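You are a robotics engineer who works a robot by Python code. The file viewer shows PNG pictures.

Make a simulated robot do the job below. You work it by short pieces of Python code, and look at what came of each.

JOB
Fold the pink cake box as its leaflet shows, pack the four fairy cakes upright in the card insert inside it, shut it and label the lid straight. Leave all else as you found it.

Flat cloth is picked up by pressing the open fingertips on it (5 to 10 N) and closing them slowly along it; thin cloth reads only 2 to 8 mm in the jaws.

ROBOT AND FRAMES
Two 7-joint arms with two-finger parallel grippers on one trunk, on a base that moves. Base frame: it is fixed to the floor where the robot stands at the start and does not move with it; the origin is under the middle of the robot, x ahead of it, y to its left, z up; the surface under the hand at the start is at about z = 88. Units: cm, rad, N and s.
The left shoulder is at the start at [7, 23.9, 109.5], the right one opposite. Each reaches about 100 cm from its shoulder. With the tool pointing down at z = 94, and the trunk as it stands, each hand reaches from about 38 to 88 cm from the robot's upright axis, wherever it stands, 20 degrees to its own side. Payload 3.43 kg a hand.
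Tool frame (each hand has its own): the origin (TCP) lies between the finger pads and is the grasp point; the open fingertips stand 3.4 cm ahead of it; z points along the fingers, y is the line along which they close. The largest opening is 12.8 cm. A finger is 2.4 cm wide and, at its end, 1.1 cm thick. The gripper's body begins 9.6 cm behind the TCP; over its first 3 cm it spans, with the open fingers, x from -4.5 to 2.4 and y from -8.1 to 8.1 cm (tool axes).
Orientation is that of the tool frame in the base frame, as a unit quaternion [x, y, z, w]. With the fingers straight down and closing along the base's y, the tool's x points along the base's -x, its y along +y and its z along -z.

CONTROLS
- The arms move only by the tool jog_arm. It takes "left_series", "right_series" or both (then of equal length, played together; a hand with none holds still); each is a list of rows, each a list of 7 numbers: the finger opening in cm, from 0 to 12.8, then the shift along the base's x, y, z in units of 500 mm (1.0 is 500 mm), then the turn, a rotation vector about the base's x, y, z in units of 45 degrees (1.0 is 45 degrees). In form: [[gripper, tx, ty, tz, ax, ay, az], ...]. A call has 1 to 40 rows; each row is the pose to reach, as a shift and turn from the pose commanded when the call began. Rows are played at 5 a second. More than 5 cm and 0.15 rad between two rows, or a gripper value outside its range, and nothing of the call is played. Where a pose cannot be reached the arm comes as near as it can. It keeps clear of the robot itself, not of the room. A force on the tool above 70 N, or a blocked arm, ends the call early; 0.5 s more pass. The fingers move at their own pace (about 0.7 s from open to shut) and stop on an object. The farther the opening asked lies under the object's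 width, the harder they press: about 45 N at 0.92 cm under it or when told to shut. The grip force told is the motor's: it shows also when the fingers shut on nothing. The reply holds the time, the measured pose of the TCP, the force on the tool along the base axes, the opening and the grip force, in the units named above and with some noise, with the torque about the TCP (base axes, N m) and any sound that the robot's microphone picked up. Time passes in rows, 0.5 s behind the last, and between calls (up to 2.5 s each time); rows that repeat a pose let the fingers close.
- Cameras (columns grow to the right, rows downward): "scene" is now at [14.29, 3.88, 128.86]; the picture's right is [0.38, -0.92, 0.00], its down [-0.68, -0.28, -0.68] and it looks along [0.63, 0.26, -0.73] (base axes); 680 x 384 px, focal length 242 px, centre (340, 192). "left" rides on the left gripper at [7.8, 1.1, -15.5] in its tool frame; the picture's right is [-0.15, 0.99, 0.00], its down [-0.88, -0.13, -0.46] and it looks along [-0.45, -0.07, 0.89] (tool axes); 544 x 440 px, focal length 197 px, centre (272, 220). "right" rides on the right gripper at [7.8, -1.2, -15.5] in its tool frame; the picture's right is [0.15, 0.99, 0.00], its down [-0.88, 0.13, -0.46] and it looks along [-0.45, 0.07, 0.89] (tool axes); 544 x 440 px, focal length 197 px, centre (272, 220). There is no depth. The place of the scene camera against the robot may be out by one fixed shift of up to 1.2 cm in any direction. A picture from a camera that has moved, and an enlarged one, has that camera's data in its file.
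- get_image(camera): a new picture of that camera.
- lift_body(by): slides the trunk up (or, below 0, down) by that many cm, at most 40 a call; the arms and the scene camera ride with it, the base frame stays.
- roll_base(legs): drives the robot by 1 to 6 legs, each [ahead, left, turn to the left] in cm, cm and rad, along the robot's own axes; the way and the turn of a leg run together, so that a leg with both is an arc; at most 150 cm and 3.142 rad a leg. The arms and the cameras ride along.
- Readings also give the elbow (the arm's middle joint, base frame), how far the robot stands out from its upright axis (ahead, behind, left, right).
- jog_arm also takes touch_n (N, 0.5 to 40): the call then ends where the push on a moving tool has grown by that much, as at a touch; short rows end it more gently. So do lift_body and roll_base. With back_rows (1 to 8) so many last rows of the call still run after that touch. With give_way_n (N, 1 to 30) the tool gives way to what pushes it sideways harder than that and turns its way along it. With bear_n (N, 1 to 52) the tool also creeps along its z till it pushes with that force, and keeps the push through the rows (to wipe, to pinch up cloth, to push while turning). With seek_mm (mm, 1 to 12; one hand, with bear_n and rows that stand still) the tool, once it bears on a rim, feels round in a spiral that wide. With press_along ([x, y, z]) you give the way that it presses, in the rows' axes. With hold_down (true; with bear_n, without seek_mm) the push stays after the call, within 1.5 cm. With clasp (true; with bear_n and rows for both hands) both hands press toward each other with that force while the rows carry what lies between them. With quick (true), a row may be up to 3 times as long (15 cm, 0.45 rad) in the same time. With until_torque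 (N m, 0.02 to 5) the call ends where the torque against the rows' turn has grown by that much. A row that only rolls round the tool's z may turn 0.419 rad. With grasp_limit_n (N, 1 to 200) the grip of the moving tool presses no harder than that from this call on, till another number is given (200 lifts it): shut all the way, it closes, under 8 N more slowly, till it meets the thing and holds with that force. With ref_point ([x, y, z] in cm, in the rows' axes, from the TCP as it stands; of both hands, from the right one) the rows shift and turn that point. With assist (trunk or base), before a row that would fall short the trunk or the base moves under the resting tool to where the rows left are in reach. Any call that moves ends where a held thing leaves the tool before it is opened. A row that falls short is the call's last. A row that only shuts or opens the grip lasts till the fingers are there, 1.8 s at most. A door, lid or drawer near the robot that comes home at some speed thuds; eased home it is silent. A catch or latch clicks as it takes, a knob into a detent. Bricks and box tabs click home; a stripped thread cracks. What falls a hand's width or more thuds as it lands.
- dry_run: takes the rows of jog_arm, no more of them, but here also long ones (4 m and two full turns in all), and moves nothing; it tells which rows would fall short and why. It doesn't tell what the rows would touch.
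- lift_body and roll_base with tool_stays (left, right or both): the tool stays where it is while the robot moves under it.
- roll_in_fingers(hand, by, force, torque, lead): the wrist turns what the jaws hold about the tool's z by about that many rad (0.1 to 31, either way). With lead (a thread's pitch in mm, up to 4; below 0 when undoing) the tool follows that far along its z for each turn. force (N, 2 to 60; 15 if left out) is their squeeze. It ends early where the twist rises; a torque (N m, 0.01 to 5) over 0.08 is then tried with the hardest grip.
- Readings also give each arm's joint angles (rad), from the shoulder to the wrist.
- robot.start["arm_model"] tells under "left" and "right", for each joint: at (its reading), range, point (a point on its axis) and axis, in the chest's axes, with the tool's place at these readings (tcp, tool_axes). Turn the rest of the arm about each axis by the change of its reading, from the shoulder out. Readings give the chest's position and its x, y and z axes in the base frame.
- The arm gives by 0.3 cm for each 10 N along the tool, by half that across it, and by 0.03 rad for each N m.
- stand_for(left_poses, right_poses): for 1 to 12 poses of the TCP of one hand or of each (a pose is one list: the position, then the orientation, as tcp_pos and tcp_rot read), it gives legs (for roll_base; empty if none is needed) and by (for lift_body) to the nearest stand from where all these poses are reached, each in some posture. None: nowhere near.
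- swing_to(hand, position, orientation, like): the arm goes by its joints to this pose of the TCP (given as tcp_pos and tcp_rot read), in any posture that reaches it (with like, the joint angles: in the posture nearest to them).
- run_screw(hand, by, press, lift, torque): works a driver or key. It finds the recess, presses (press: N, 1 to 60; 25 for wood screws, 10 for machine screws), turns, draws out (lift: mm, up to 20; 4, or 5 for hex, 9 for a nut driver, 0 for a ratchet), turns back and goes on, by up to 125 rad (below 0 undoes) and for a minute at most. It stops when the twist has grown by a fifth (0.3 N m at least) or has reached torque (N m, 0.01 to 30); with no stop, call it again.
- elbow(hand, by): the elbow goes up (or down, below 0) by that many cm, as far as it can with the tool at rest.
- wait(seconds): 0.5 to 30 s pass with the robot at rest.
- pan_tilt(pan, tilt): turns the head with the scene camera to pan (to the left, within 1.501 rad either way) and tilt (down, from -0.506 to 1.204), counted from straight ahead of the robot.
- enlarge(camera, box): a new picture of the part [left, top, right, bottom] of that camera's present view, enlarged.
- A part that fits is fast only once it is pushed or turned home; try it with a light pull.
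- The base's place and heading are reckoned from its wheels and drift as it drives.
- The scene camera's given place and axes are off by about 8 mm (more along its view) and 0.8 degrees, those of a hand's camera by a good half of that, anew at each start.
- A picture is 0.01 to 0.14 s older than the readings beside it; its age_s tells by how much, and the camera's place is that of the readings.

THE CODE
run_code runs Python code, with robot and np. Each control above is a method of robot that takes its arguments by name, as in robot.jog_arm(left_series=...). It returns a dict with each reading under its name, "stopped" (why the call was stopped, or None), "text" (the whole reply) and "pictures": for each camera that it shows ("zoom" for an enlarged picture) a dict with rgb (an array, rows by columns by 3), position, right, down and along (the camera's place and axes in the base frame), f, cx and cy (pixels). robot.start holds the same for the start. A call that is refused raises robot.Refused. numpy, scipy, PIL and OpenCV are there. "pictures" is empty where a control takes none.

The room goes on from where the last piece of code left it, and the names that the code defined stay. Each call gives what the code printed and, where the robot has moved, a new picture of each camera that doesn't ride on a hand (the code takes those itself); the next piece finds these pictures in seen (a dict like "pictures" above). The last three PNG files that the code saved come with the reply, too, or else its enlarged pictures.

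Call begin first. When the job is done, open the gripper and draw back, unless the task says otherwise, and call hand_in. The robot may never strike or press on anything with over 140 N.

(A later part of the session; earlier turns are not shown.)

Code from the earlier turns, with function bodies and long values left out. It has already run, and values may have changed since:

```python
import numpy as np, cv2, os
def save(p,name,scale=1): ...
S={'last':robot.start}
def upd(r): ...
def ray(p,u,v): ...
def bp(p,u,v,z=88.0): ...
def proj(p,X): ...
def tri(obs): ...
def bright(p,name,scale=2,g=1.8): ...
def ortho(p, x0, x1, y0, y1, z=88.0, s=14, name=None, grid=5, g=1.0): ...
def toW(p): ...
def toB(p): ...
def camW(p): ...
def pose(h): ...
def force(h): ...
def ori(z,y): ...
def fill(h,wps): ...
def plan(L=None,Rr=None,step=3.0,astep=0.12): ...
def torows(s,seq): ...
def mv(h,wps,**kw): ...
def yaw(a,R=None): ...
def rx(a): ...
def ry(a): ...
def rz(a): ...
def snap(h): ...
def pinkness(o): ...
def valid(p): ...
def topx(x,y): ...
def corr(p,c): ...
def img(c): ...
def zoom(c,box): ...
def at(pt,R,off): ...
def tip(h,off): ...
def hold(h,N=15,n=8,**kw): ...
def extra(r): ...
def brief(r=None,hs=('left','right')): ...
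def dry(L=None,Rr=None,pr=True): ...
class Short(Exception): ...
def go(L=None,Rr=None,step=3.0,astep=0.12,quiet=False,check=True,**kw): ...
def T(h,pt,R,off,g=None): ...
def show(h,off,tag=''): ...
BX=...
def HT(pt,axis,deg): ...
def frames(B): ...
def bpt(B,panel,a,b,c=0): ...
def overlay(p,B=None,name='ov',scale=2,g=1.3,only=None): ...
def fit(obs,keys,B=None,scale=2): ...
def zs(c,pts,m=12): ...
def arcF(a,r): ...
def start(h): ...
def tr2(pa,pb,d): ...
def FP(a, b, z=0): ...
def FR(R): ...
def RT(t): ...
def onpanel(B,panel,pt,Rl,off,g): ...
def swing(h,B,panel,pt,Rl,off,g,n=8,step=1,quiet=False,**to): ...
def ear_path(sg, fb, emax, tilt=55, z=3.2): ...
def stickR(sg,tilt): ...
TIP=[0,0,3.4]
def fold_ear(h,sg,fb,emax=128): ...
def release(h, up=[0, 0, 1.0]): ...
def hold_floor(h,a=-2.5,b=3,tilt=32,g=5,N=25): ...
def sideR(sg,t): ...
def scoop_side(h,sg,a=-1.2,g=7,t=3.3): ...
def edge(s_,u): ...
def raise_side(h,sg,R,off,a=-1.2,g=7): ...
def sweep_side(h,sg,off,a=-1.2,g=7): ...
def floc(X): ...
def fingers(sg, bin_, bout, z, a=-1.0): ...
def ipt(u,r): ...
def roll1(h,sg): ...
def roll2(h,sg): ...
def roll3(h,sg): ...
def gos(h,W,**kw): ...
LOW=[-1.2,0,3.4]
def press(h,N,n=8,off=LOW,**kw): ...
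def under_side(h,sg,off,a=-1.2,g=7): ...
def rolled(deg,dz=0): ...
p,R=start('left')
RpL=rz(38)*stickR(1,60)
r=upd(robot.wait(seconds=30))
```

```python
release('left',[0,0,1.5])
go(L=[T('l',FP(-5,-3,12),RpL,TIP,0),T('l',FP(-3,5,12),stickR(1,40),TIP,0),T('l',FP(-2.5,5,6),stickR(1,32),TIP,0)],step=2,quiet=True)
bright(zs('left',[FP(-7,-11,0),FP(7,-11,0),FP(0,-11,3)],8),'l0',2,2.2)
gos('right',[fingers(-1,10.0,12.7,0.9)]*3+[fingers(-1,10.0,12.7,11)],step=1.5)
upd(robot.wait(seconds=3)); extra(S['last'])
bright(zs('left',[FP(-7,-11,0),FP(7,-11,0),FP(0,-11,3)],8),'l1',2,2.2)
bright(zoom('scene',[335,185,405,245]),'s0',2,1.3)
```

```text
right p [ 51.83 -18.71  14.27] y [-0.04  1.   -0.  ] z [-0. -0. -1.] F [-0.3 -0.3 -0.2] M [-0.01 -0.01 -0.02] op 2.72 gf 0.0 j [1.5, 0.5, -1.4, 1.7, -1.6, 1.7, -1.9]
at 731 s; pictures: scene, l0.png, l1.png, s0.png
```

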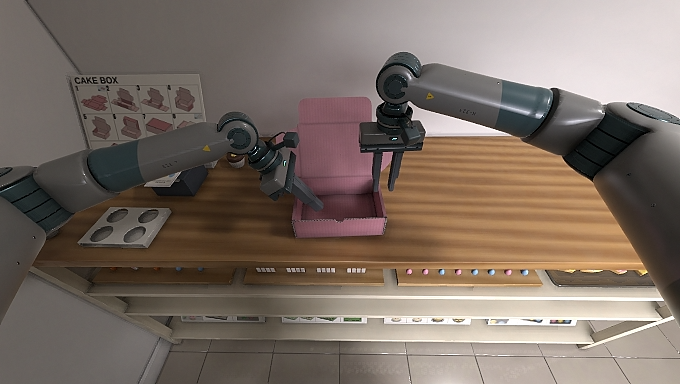

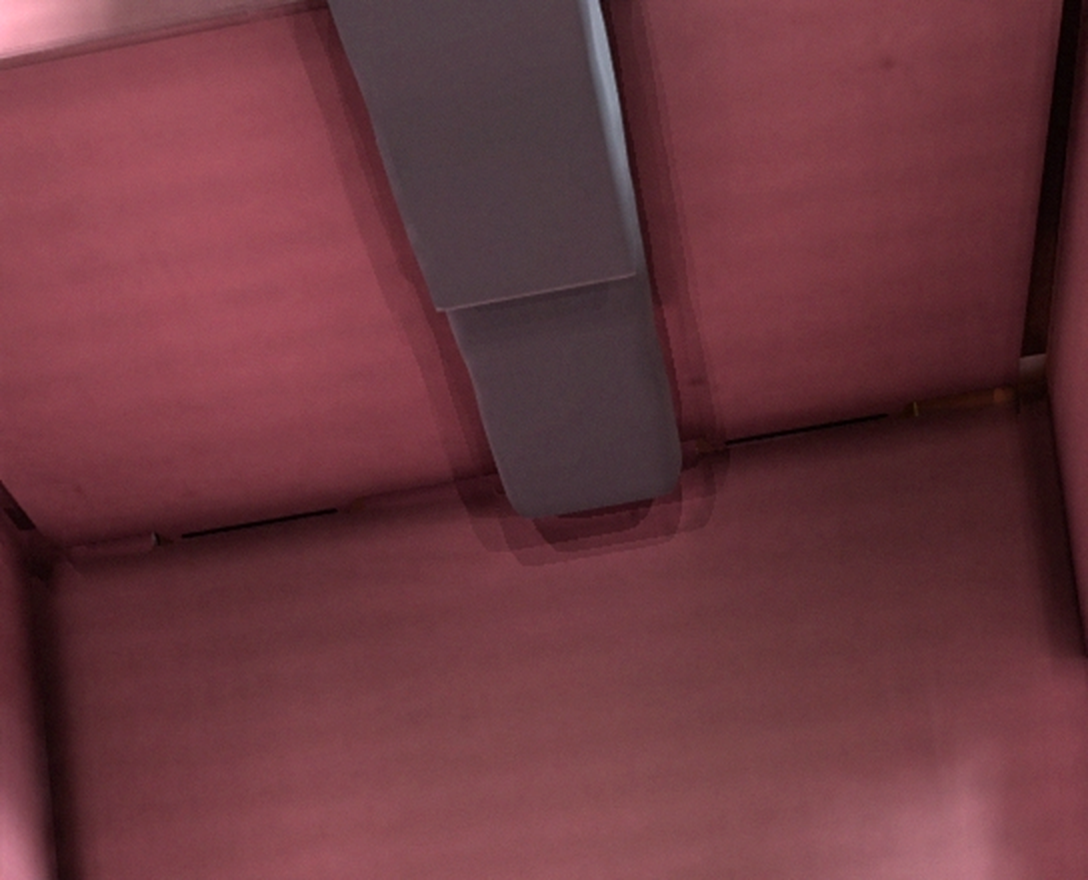

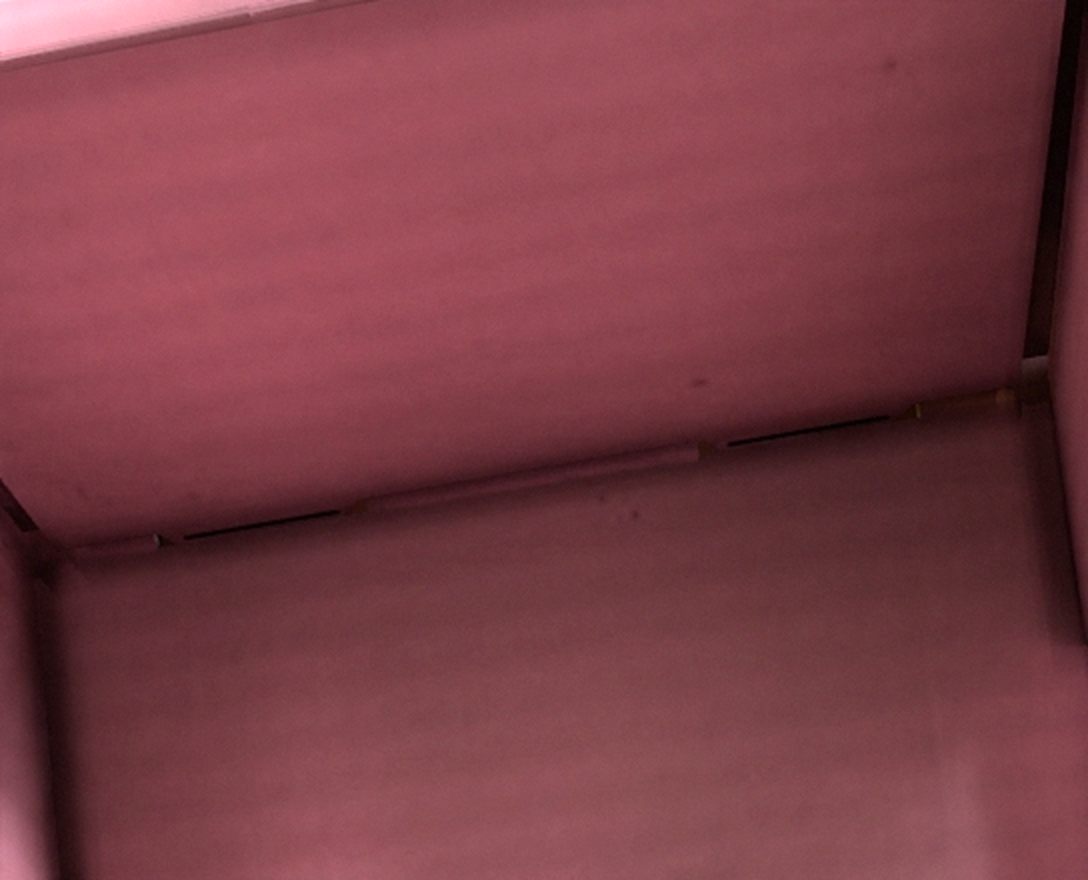

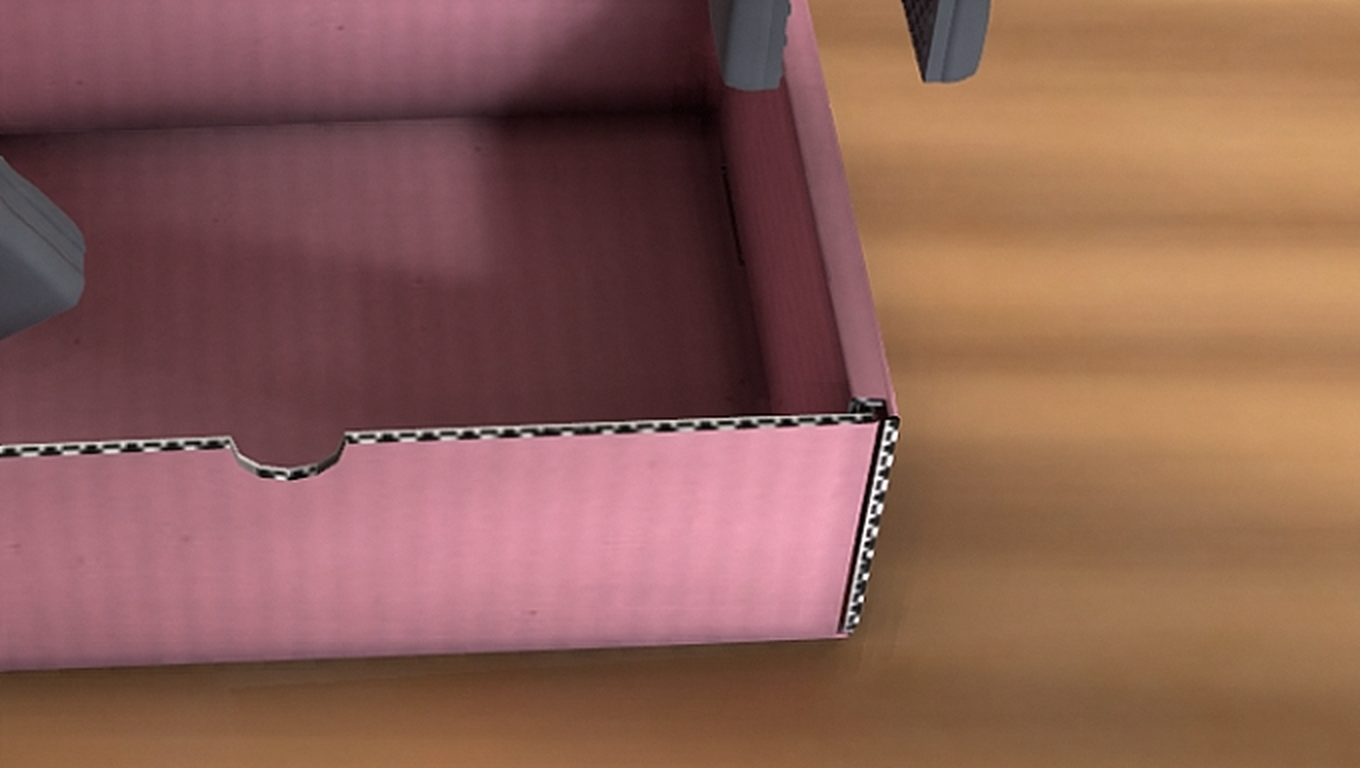

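```python
Rq=FR(rx(-12)*yaw(0))
go(Rr=[T('r',FP(0,-10.9,11),Rq,TIP,0)]*2+[T('r',FP(0,-10.9,8.4),Rq,TIP,0)],step=1.5,quiet=True,grasp_limit_n=200)
go(Rr=[T('r',FP(0,-10.9,7),Rq,TIP,0)],step=0.15,touch_n=2,quiet=True); print(floc(tip('right',TIP)))
for N in (5,10,15,20,25): press('right',N,off=TIP)
bright(zs('left',[FP(-7,-11,0),FP(7,-11,0),FP(0,-11,3)],8),'l1',2,2.2)
bright(zoom('scene',[335,185,405,245]),'s0',2,1.3)
```

```text
[ -0.01796556 -10.7420689    7.59481898]
5 [ -0.05 -10.75   7.56] F [-0.2 -1.   4.5] None
10 [  0.05 -10.7    7.55] F [-1.3  0.3 10.4] None
15 [  0.06 -10.65   7.51] F [-0.8 -0.9 15. ] None
20 [ -0.12 -10.79   7.37] F [-1.6 -1.  21.1] None
25 [ -0.12 -10.8    7.36] F [-1.6 -0.2 25.7] None
at 744 s; pictures: scene, l1.png, s0.png
```

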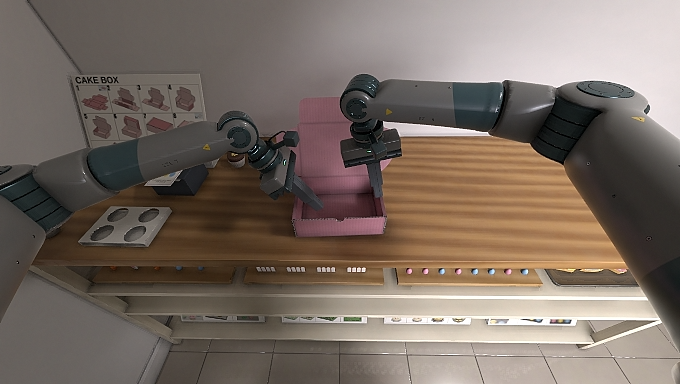

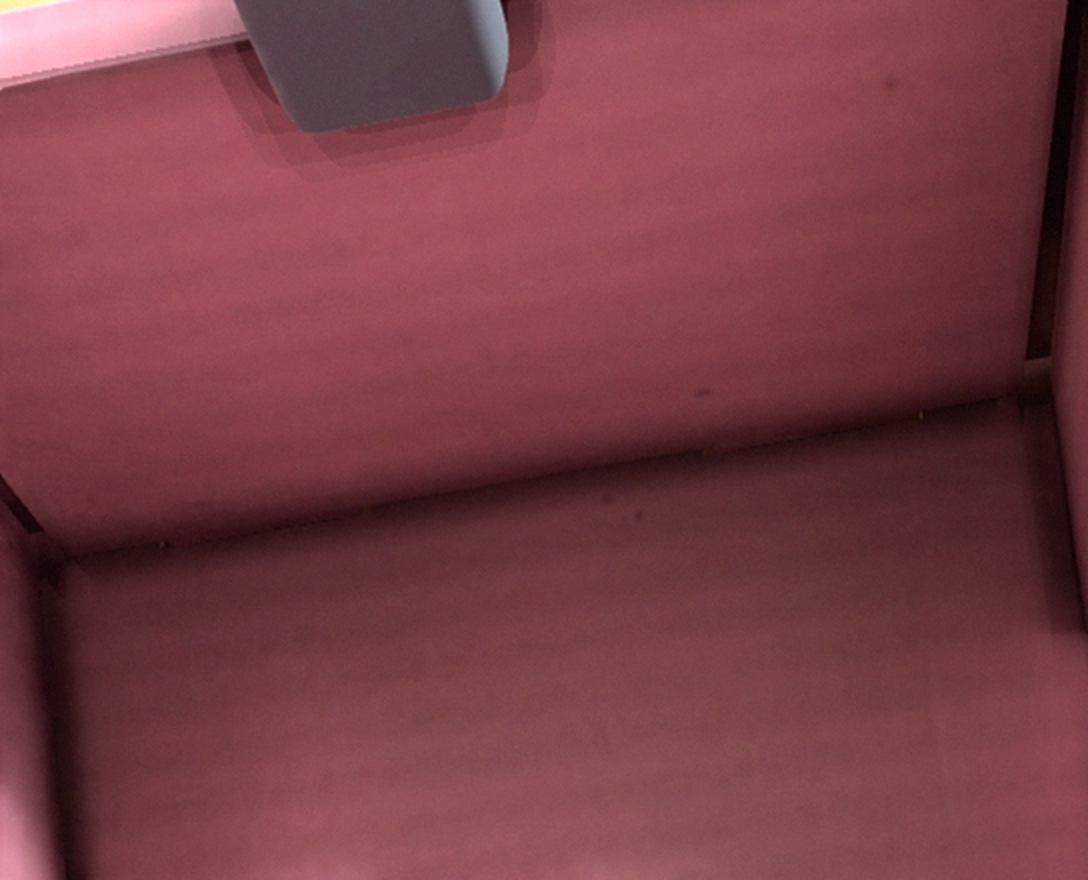

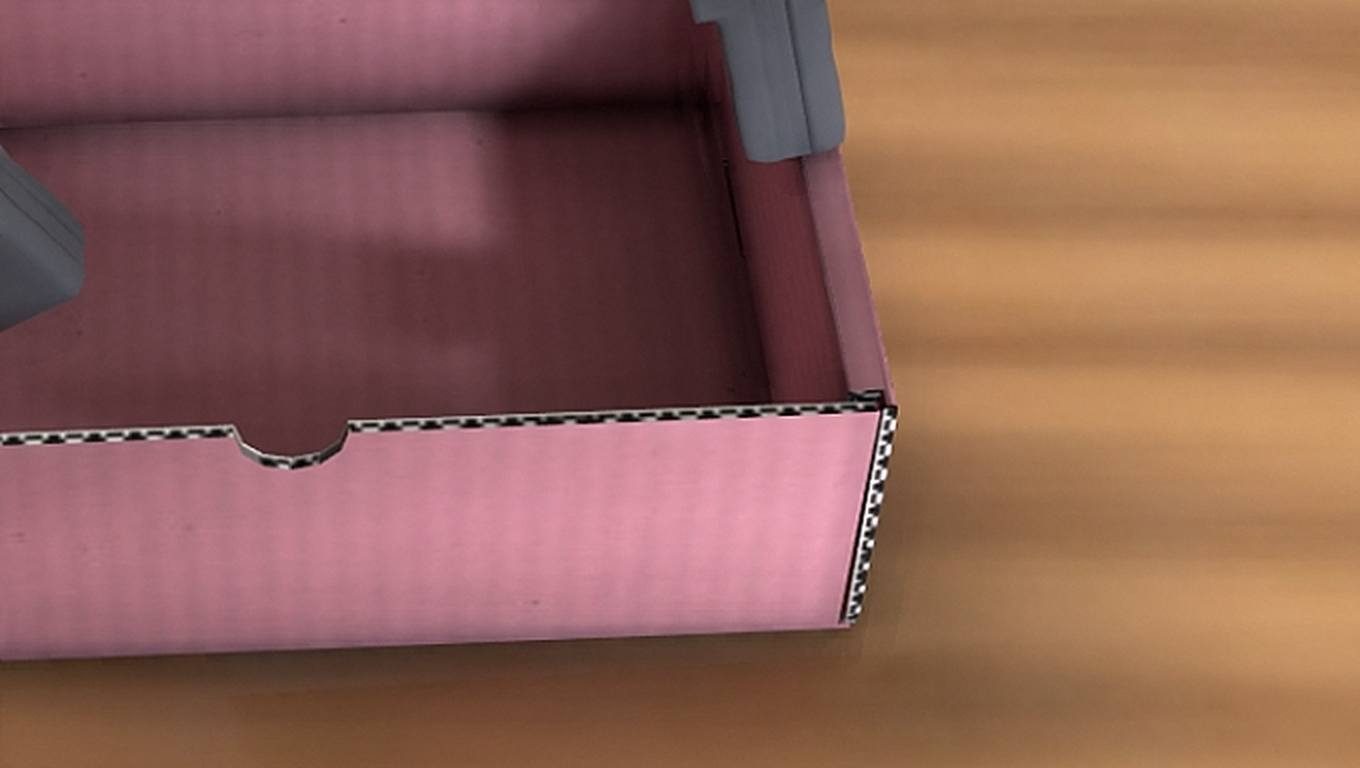

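```python
import inspect
print(BX)
print(pose('right'), pose('left'))
```

```text
{'x': 52.4, 'y': -7.2, 'yaw': 2.8, 'front': 89.5, 'back': 88.49381036713682, 'lid': -24, 'tuck': 0, 'efl': 90, 'efr': 90, 'ebl': 90, 'ebr': 90, 'wl': 2.919918432237448, 'wr': 5, 'sl': 90, 'sr': 90, 'tl': 90, 'tr': 45, 'il': 90, 'ir': 45, 'roll': 0, 'pitch': 0, 'z': 0}
(array([ 52.77022906, -17.24654819,  10.68      ]), Rotation.from_matrix(array([[-0.99890634, -0.0453996 ,  0.01118057],
                            [-0.04674604,  0.97466954, -0.21871008],
                            [-0.00096801, -0.21899353, -0.97572583]]))) (array([49.44612399, -0.36127871,  9.02      ]), Rotation.from_matrix(array([[ 0.03866437, -0.99904819,  0.02019378],
                            [-0.84738827, -0.04349147, -0.52918959],
                            [ 0.52956415,  0.00334881, -0.84826328]])))
at 744 s; pictures: none, as the robot has not moved
```

```python
BX['tr']=90;BX['ir']=90
press('right',25,off=TIP,hold_down=True)
for i in range(2):
    r=upd(robot.wait(seconds=30)); extra(r); print(np.round(floc(tip('right',TIP)),2),force('right'))
for N in (12,4,1): press('right',N,off=TIP)
release('right',[0,0,1.5])
r=upd(robot.wait(seconds=3)); extra(r)
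bright(zs('left',[FP(-7,-11,0),FP(7,-11,0),FP(0,-11,3)],8),'l1',2,2.2)
save(zoom('scene',[250,90,490,250]),'s1',2)
```

```text
25 [ -0.12 -10.79   7.36] F [-1.6  0.6 25.3] None
[ -0.09 -10.78   7.36] [-1.77718931  0.73593353 24.7       ]
[ -0.07 -10.78   7.35] [-1.00306645  0.96117517 24.1       ]
12 [ -0.08 -10.8    7.38] F [ 0.7  1.5 12.7] None
4 [ -0.09 -10.8    7.41] F [ 2.  -0.2  4.5] None
1 [  0.03 -10.89   7.52] F [-0.7  0.5  0.7] None
at 815 s; pictures: scene, l1.png, s1.png
```

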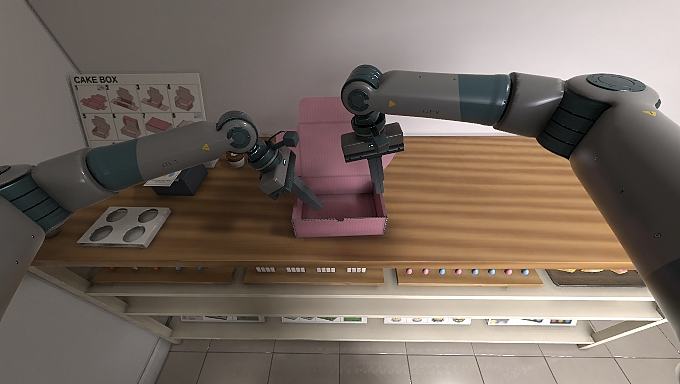

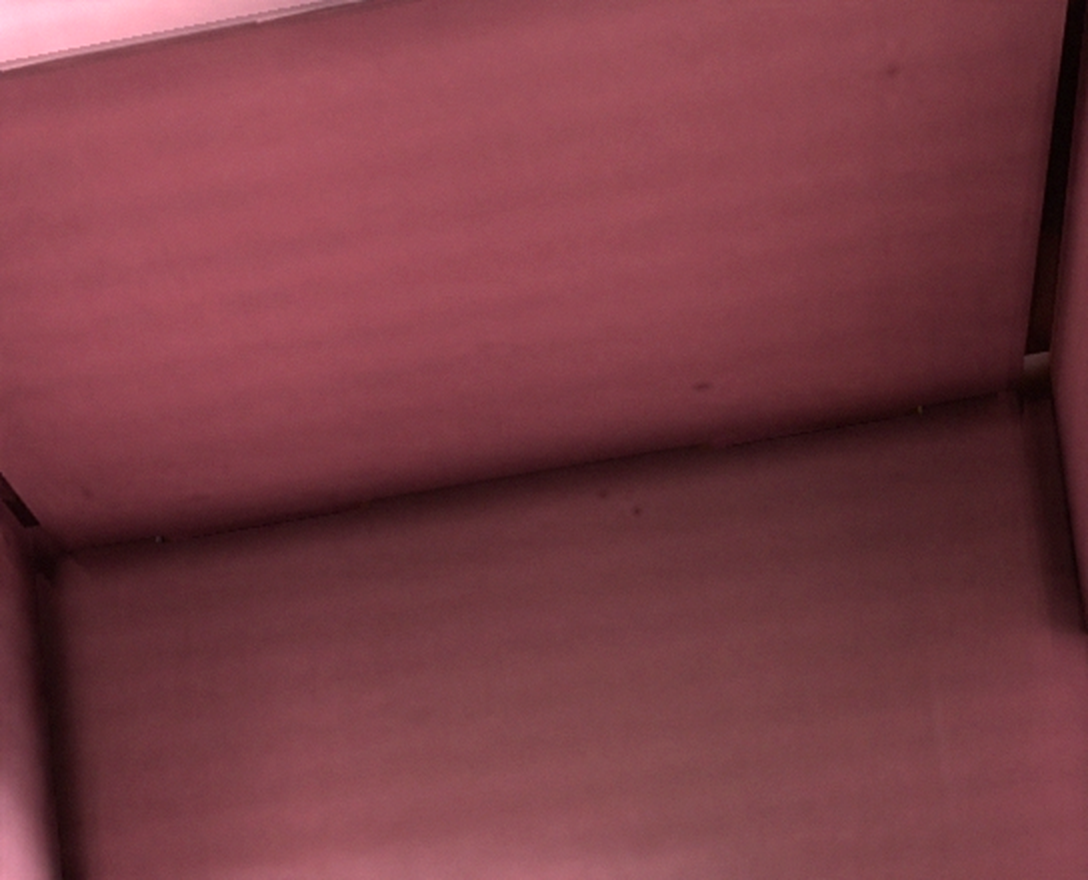

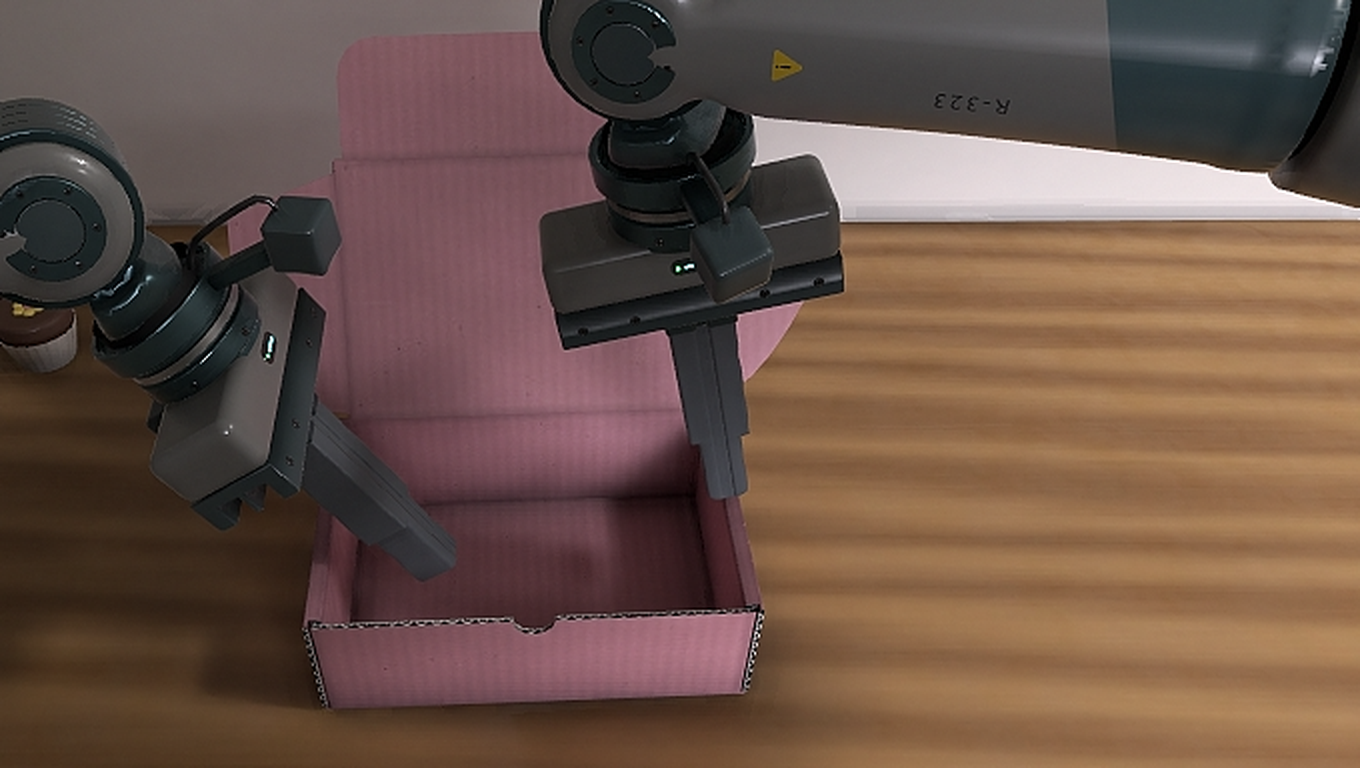

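```python
Rs=stickR(1,32)
go(L=[T('left',FP(-3,5,13),Rs,TIP,0), T('left',FP(-5,14,20),Rs,TIP,0)], Rr=[T('right',FP(-1,-12,14),FR(rx(-12)*yaw(0)),TIP,0),T('right',FP(-6,-18,20),yaw(0),TIP,0)])
p=img('scene');save(p,'s0',2)
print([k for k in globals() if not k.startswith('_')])
```

```text
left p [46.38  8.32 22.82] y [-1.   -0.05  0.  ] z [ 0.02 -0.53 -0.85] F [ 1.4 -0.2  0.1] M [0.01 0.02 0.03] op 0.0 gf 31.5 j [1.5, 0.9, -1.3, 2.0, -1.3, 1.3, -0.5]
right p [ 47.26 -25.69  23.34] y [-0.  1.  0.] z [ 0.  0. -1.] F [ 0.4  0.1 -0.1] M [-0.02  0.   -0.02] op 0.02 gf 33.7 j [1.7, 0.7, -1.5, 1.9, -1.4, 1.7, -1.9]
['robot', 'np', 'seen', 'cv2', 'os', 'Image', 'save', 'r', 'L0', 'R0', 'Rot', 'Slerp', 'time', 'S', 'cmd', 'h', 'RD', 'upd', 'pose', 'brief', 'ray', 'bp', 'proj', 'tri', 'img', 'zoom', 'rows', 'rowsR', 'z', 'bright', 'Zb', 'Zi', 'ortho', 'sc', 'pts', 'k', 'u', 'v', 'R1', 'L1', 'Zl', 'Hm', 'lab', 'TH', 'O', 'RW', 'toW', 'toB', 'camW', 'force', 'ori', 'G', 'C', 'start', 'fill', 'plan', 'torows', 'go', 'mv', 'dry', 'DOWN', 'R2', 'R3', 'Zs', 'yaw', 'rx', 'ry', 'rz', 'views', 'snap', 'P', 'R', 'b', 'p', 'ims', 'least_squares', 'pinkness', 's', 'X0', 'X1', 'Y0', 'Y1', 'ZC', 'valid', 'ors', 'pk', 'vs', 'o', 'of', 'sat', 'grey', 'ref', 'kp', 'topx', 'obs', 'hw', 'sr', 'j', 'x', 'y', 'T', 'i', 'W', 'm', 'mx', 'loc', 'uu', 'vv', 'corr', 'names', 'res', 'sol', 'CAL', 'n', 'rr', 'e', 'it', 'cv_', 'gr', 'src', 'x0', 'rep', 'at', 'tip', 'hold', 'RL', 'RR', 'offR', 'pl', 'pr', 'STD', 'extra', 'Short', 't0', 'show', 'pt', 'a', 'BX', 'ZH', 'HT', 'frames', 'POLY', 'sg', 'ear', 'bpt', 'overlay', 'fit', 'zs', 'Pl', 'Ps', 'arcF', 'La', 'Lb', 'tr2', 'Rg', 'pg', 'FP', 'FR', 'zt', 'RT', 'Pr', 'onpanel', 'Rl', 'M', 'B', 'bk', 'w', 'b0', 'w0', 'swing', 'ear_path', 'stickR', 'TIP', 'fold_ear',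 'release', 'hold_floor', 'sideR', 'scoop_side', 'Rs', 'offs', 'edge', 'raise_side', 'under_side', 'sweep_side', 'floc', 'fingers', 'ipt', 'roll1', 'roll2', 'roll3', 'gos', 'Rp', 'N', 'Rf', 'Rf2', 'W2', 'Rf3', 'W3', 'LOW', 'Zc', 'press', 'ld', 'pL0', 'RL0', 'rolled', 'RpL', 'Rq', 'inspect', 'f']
at 817 s; pictures: scene, s0.png
```

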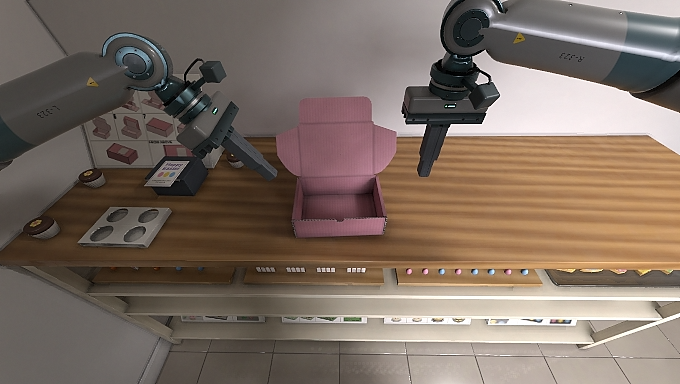

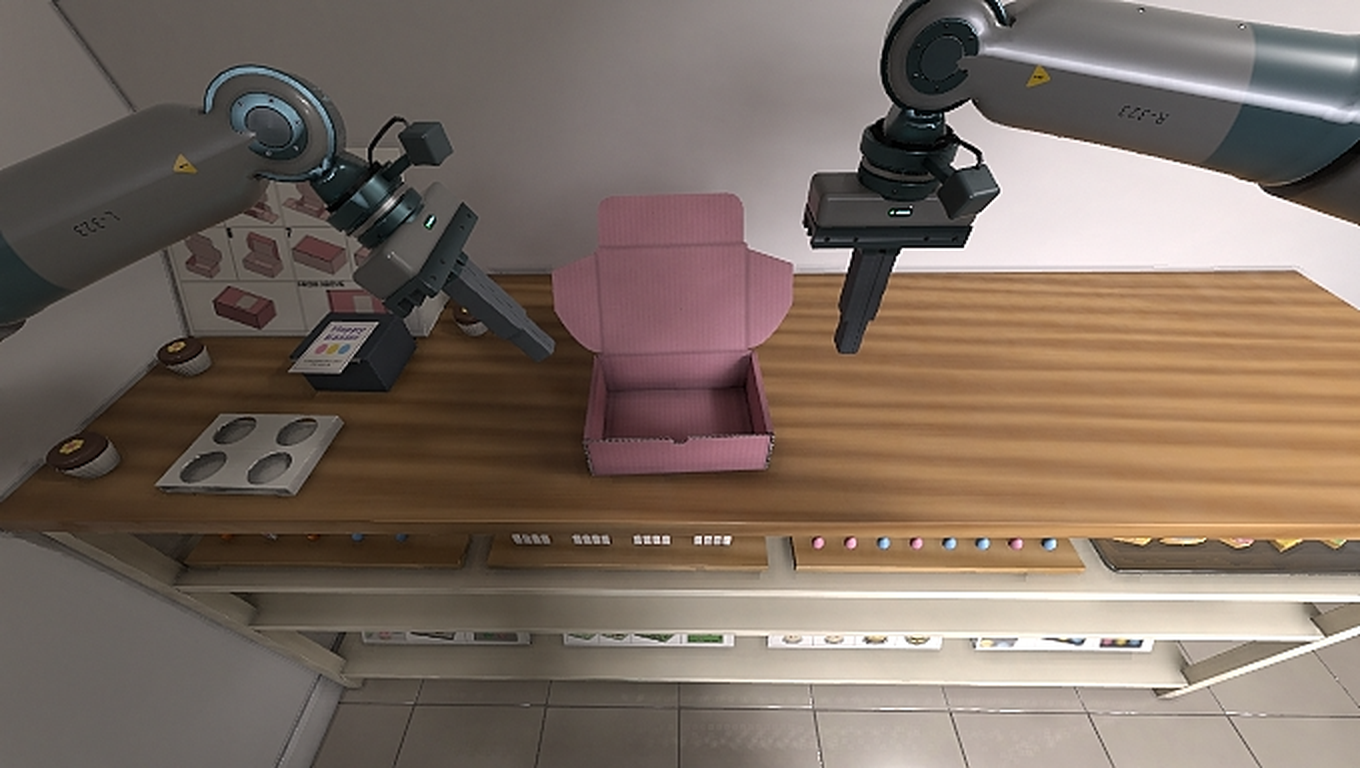

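```python
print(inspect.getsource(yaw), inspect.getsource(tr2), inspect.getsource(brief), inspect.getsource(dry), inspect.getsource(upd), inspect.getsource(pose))
go(L=[([46,25,22],yaw(30),0),([46,44,20],yaw(10),8)])
print(S.keys() if isinstance(S,dict) else S)
La=img('left');bright(La,'l0',2,1.4)
Zl2=zs('left',[[76,37,0],[76,72,0],[84,37,28],[84,72,28]],10);bright(Zl2,'l1',1.5,1.5)
```

```text
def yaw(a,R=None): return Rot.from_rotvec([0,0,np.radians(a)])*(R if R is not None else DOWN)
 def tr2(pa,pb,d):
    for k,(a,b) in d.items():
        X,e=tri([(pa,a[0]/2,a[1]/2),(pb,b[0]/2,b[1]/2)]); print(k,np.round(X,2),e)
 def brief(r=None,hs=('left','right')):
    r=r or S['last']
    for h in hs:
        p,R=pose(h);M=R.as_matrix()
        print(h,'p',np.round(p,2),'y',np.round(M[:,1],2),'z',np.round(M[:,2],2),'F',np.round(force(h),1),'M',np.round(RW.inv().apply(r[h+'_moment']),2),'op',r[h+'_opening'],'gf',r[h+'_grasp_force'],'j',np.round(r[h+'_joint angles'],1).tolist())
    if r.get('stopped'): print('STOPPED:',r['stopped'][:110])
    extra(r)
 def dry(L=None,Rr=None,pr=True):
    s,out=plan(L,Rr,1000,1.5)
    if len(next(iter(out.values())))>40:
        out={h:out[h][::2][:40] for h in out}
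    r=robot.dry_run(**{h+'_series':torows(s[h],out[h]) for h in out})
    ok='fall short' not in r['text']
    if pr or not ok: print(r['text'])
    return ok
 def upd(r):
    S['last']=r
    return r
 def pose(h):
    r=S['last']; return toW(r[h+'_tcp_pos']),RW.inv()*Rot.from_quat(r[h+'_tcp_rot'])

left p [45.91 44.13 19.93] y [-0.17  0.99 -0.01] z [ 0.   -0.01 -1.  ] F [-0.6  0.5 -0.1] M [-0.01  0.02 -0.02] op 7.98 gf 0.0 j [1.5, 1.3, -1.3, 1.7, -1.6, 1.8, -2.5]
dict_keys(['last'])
at 821 s; pictures: scene, l0.png, l1.png
```

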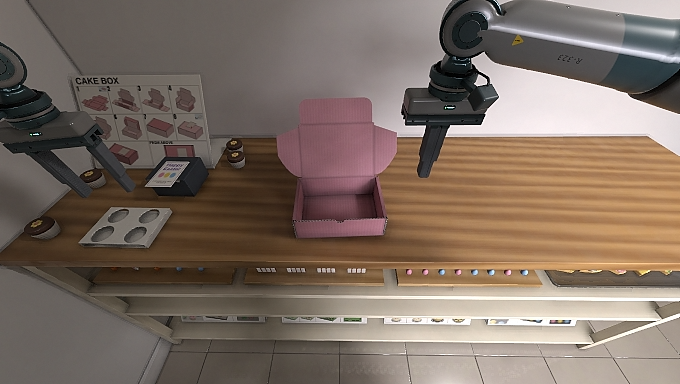

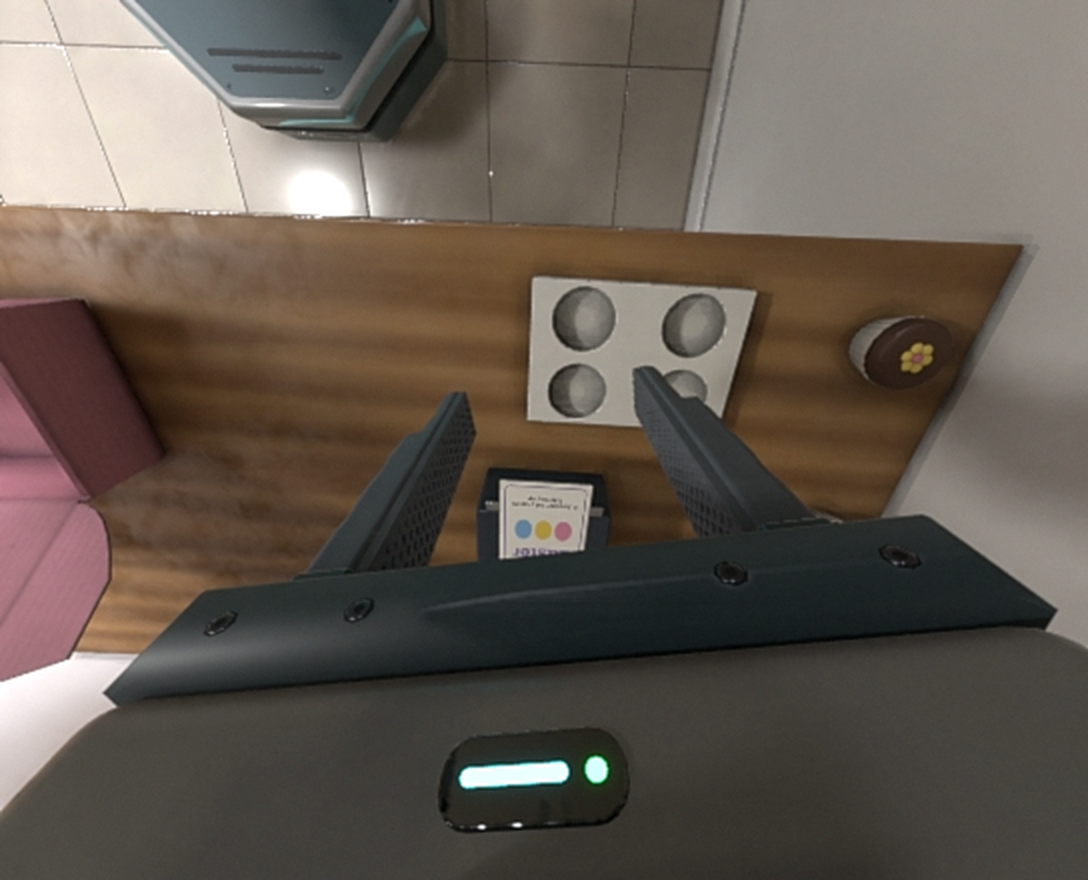

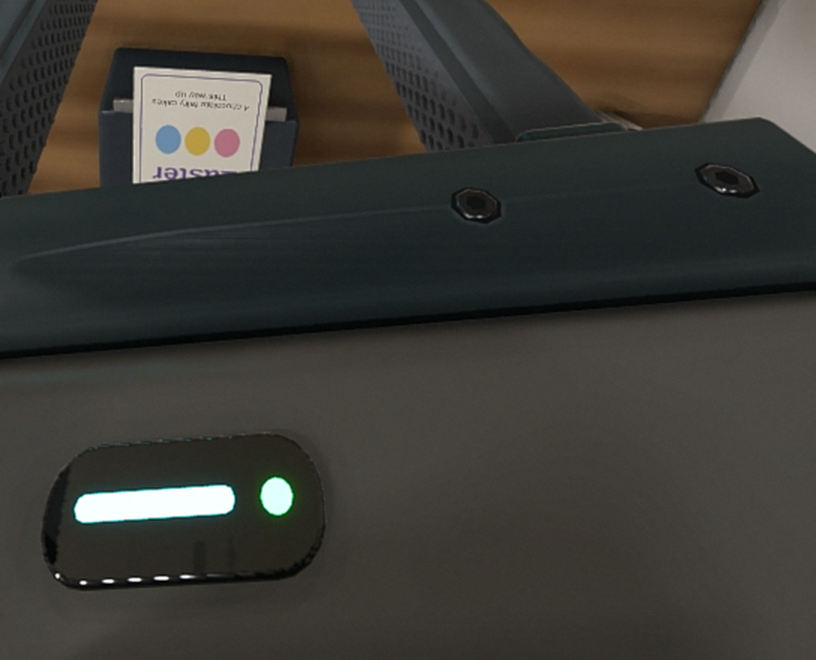

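```python
Zl3=zoom('scene',[65,68,220,178]);bright(Zl3,'s1',2.2,1.6)
Zi=zs('left',[[40,41,0],[40,61,0],[55,41,2],[55,61,2]],8);bright(Zi,'l1',2,1.4)
ortho(La,36,66,36,80,z=1.7,s=24,name='o1',g=1.4)
```

```text
at 821 s; pictures: s1.png, l1.png, o1.png
```

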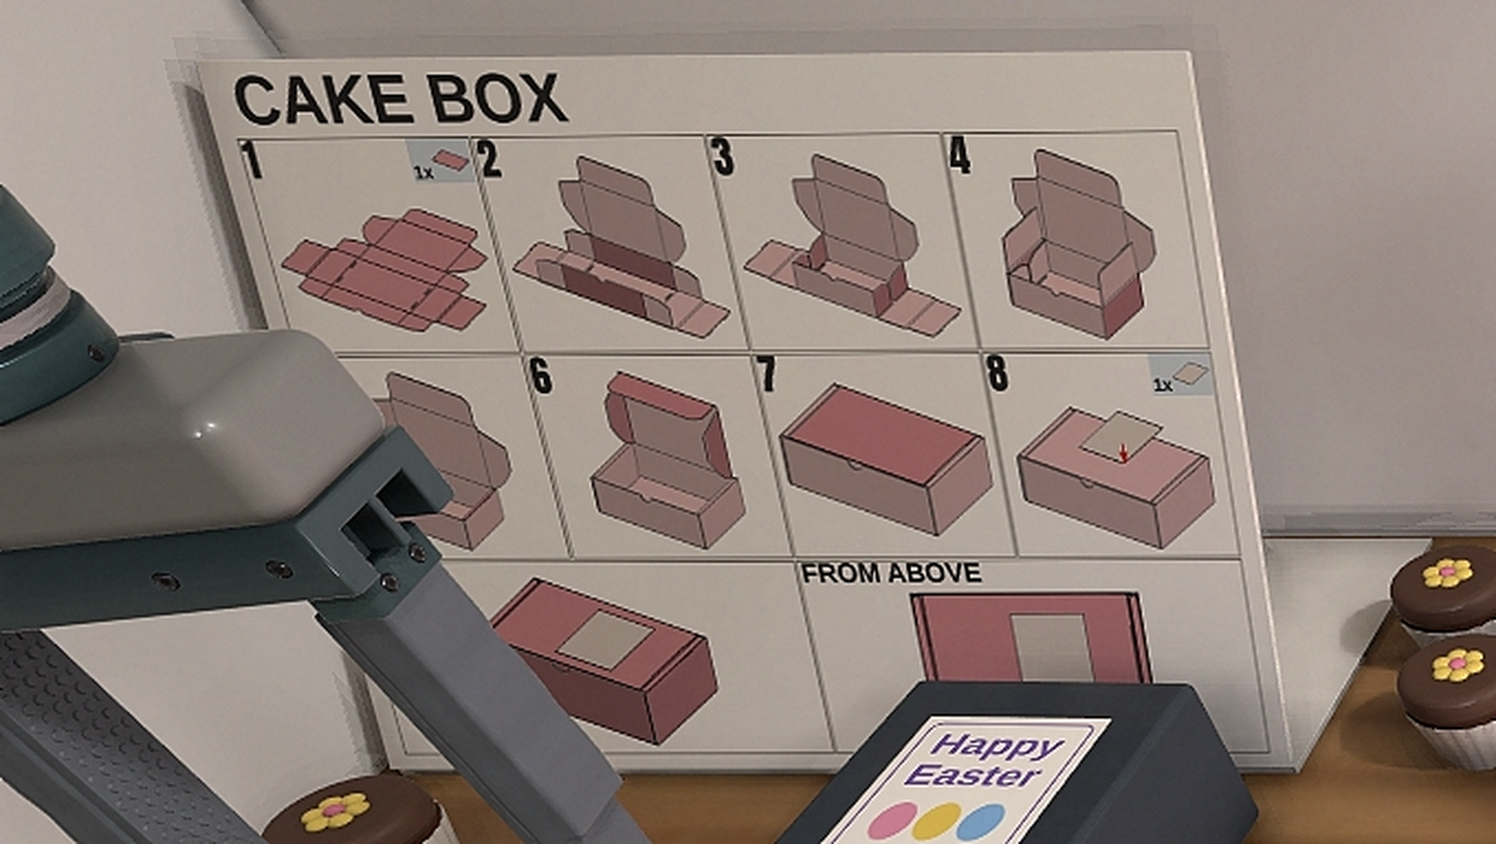

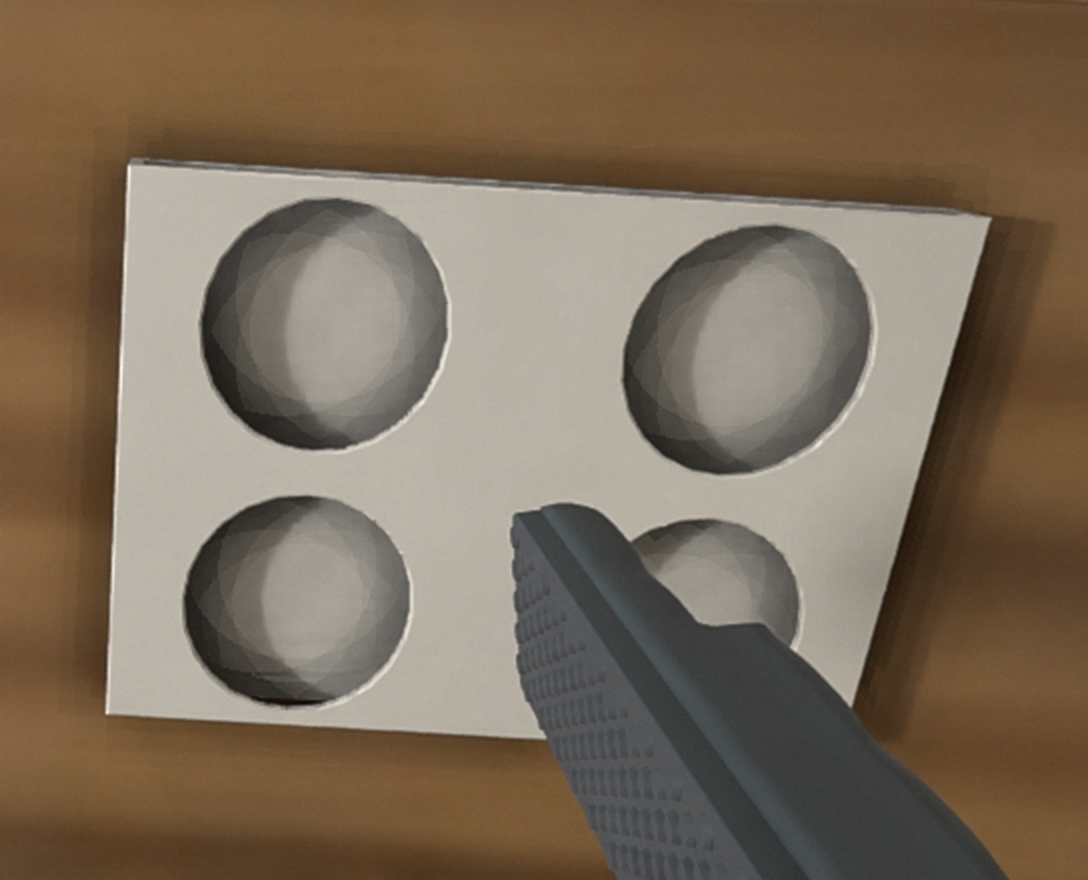

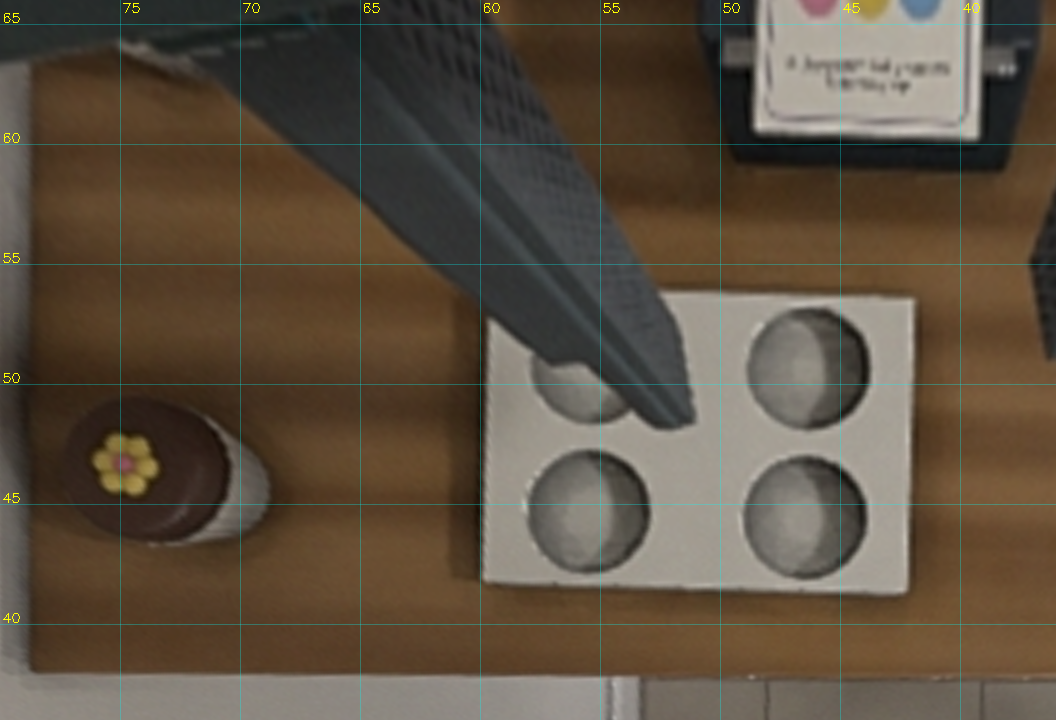

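```python
print(robot.start['arm_model']['left'])
Ri=yaw(-1.6)
go(L=[([44.58,50.98,12],Ri,7.4)])
Lb=img('left');ortho(Lb,38,58,38,64,z=1.7,s=36,name='o1',g=1.4,grid=2)
print({k:v for k,v in S['last'].items() if k not in('text','pictures')})
```

```text
{'at': [2.11778, 1.15296, -1.56294, 1.77622, -1.22889, 2.01254, -2.4398], 'range': [[-1.15192, 2.96706], [-0.40143, 2.56563], [-2.56563, 2.56563], [0.03491, 2.51327], [-2.86234, 2.86234], [-2.00713, 2.00713], [-3.00197, 3.00197]], 'point': [[6.59, 16.13, 0.09], [6.59, 23.74, 0.1], [11.04, 35.49, 2.86], [23.93, 61.55, 10.85], [32.96, 57.91, 16.5], [48.71, 44.53, 26.35], [48.74, 44.54, 20.85]], 'axis': [[0.0, -1.0, -0.0018], [-0.5233, -0.0016, 0.8521], [-0.3458, -0.9136, -0.2141], [0.5294, -0.0016, -0.8483], [-0.6878, 0.5845, -0.4304], [0.6453, 0.7639, 0.0061], [-0.0064, -0.0026, 1.0]], 'slides': [False, False, False, False, False, False, False], 'tcp': [48.86, 44.59, 2.75], 'tool_axes': [[-1.0, -0.0004, -0.0064], [-0.0004, 1.0, 0.0026], [0.0064, 0.0026, -1.0]]}
left p [44.44 50.82 11.92] y [0.03 1.   0.  ] z [ 0.  0. -1.] F [0.3 0.  0. ] M [0.   0.   0.01] op 7.39 gf 0.0 j [1.4, 1.3, -1.3, 1.6, -1.6, 1.6, -2.9]
{'stopped': None, 'time': 823.1, 'left_tcp_pos': [35.2, 41.94, 99.92], 'left_tcp_rot': [-0.104, 0.995, 0.001, 0.0], 'left_wrist_force': [0.3, 0.1, 0.0], 'left_moment': [0.0, 0.0, 0.01], 'left_opening': 7.39, 'left_grasp_force': 0.0, 'left_joint angles': [1.351, 1.347, -1.325, 1.618, -1.621, 1.602, -2.902], 'left_elbow': [0.94, 39.51, 122.71], 'right_tcp_pos': [55.76, -31.59, 111.28], 'right_tcp_rot': [-0.119, 0.993, 0.001, 0.001], 'right_wrist_force': [0.4, -0.3, -0.8], 'right_moment': [0.0, 0.0, -0.04], 'right_opening': 0.02, 'right_grasp_force': 34.6, 'right_joint angles': [1.728, 0.661, -1.501, 1.902, -1.401, 1.681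, -1.894], 'right_elbow': [49.42, -64.9, 130.65], "left joints allow a turn about the tool's z of": [0.0, -5.76], 'trunk travel left (down, up)': [-72.4, 21.6], 'robot x, y, heading': [-2.55, -28.38, 0.23], 'stands out': [61.2, 29.9, 71.8, 54.5], 'chest position': [-2.49, -28.06, 124.79], 'chest axes': [[0.973, 0.2306, -0.0037], [-0.2306, 0.973, -0.0012], [0.0033, 0.0021, 1.0]], 'head pan, tilt': [0.0, 0.799]}
at 823 s; pictures: scene, o1.png
```

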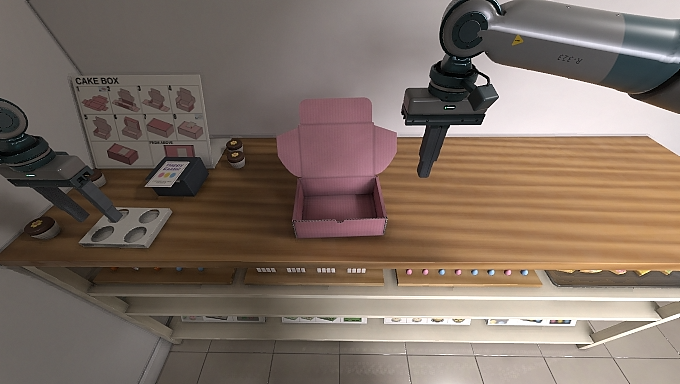

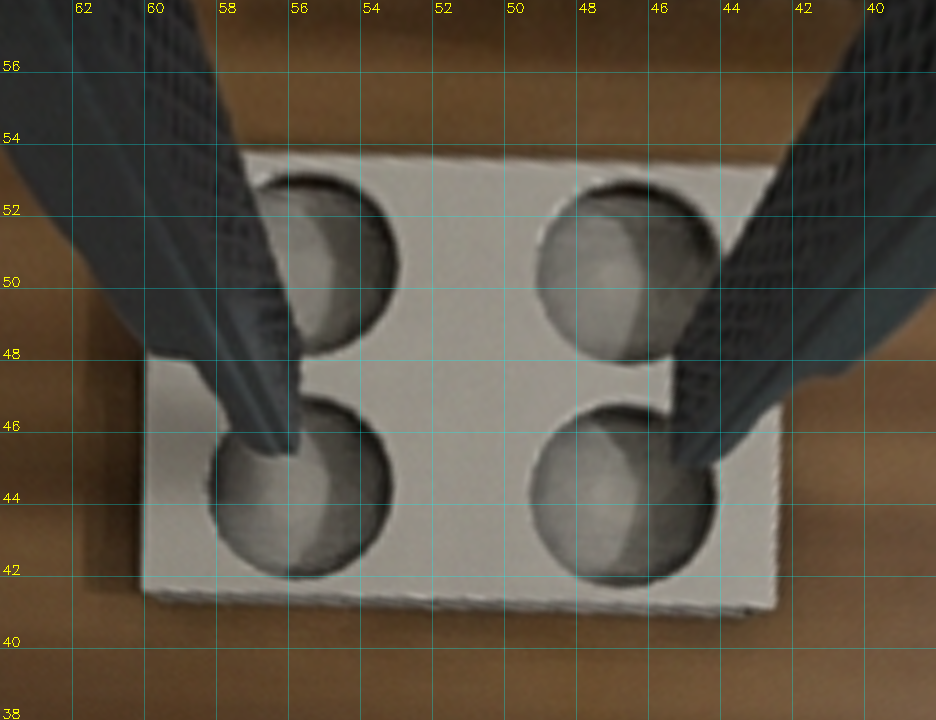

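```python
go(L=[([44.33,51.17,7],Ri,7.4)],step=1.5)
go(L=[([44.33,51.17,4.0],Ri,7.4)],step=0.6,touch_n=3)
Lb=img('left');ortho(Lb,38,58,38,64,z=1.7,s=36,name='o1',g=1.4,grid=2)
save(zs('scene',[[40,40,0],[40,62,0],[56,40,5],[56,62,5]],6),'s1',2)
```

```text
left p [44.28 50.98  6.98] y [0.03 1.   0.  ] z [-0.  0. -1.] F [-0.2  1.  -0.2] M [-0.01 -0.01  0.01] op 7.39 gf 0.1 j [1.3, 1.3, -1.4, 1.6, -1.6, 1.5, -2.9]
left p [44.15 51.03  4.01] y [0.03 1.   0.  ] z [-0.  0. -1.] F [0.5 0.5 0.1] M [ 0.03 -0.02  0.01] op 7.39 gf 0.1 j [1.2, 1.3, -1.4, 1.6, -1.7, 1.4, -2.9]
at 826 s; pictures: scene, o1.png, s1.png
```

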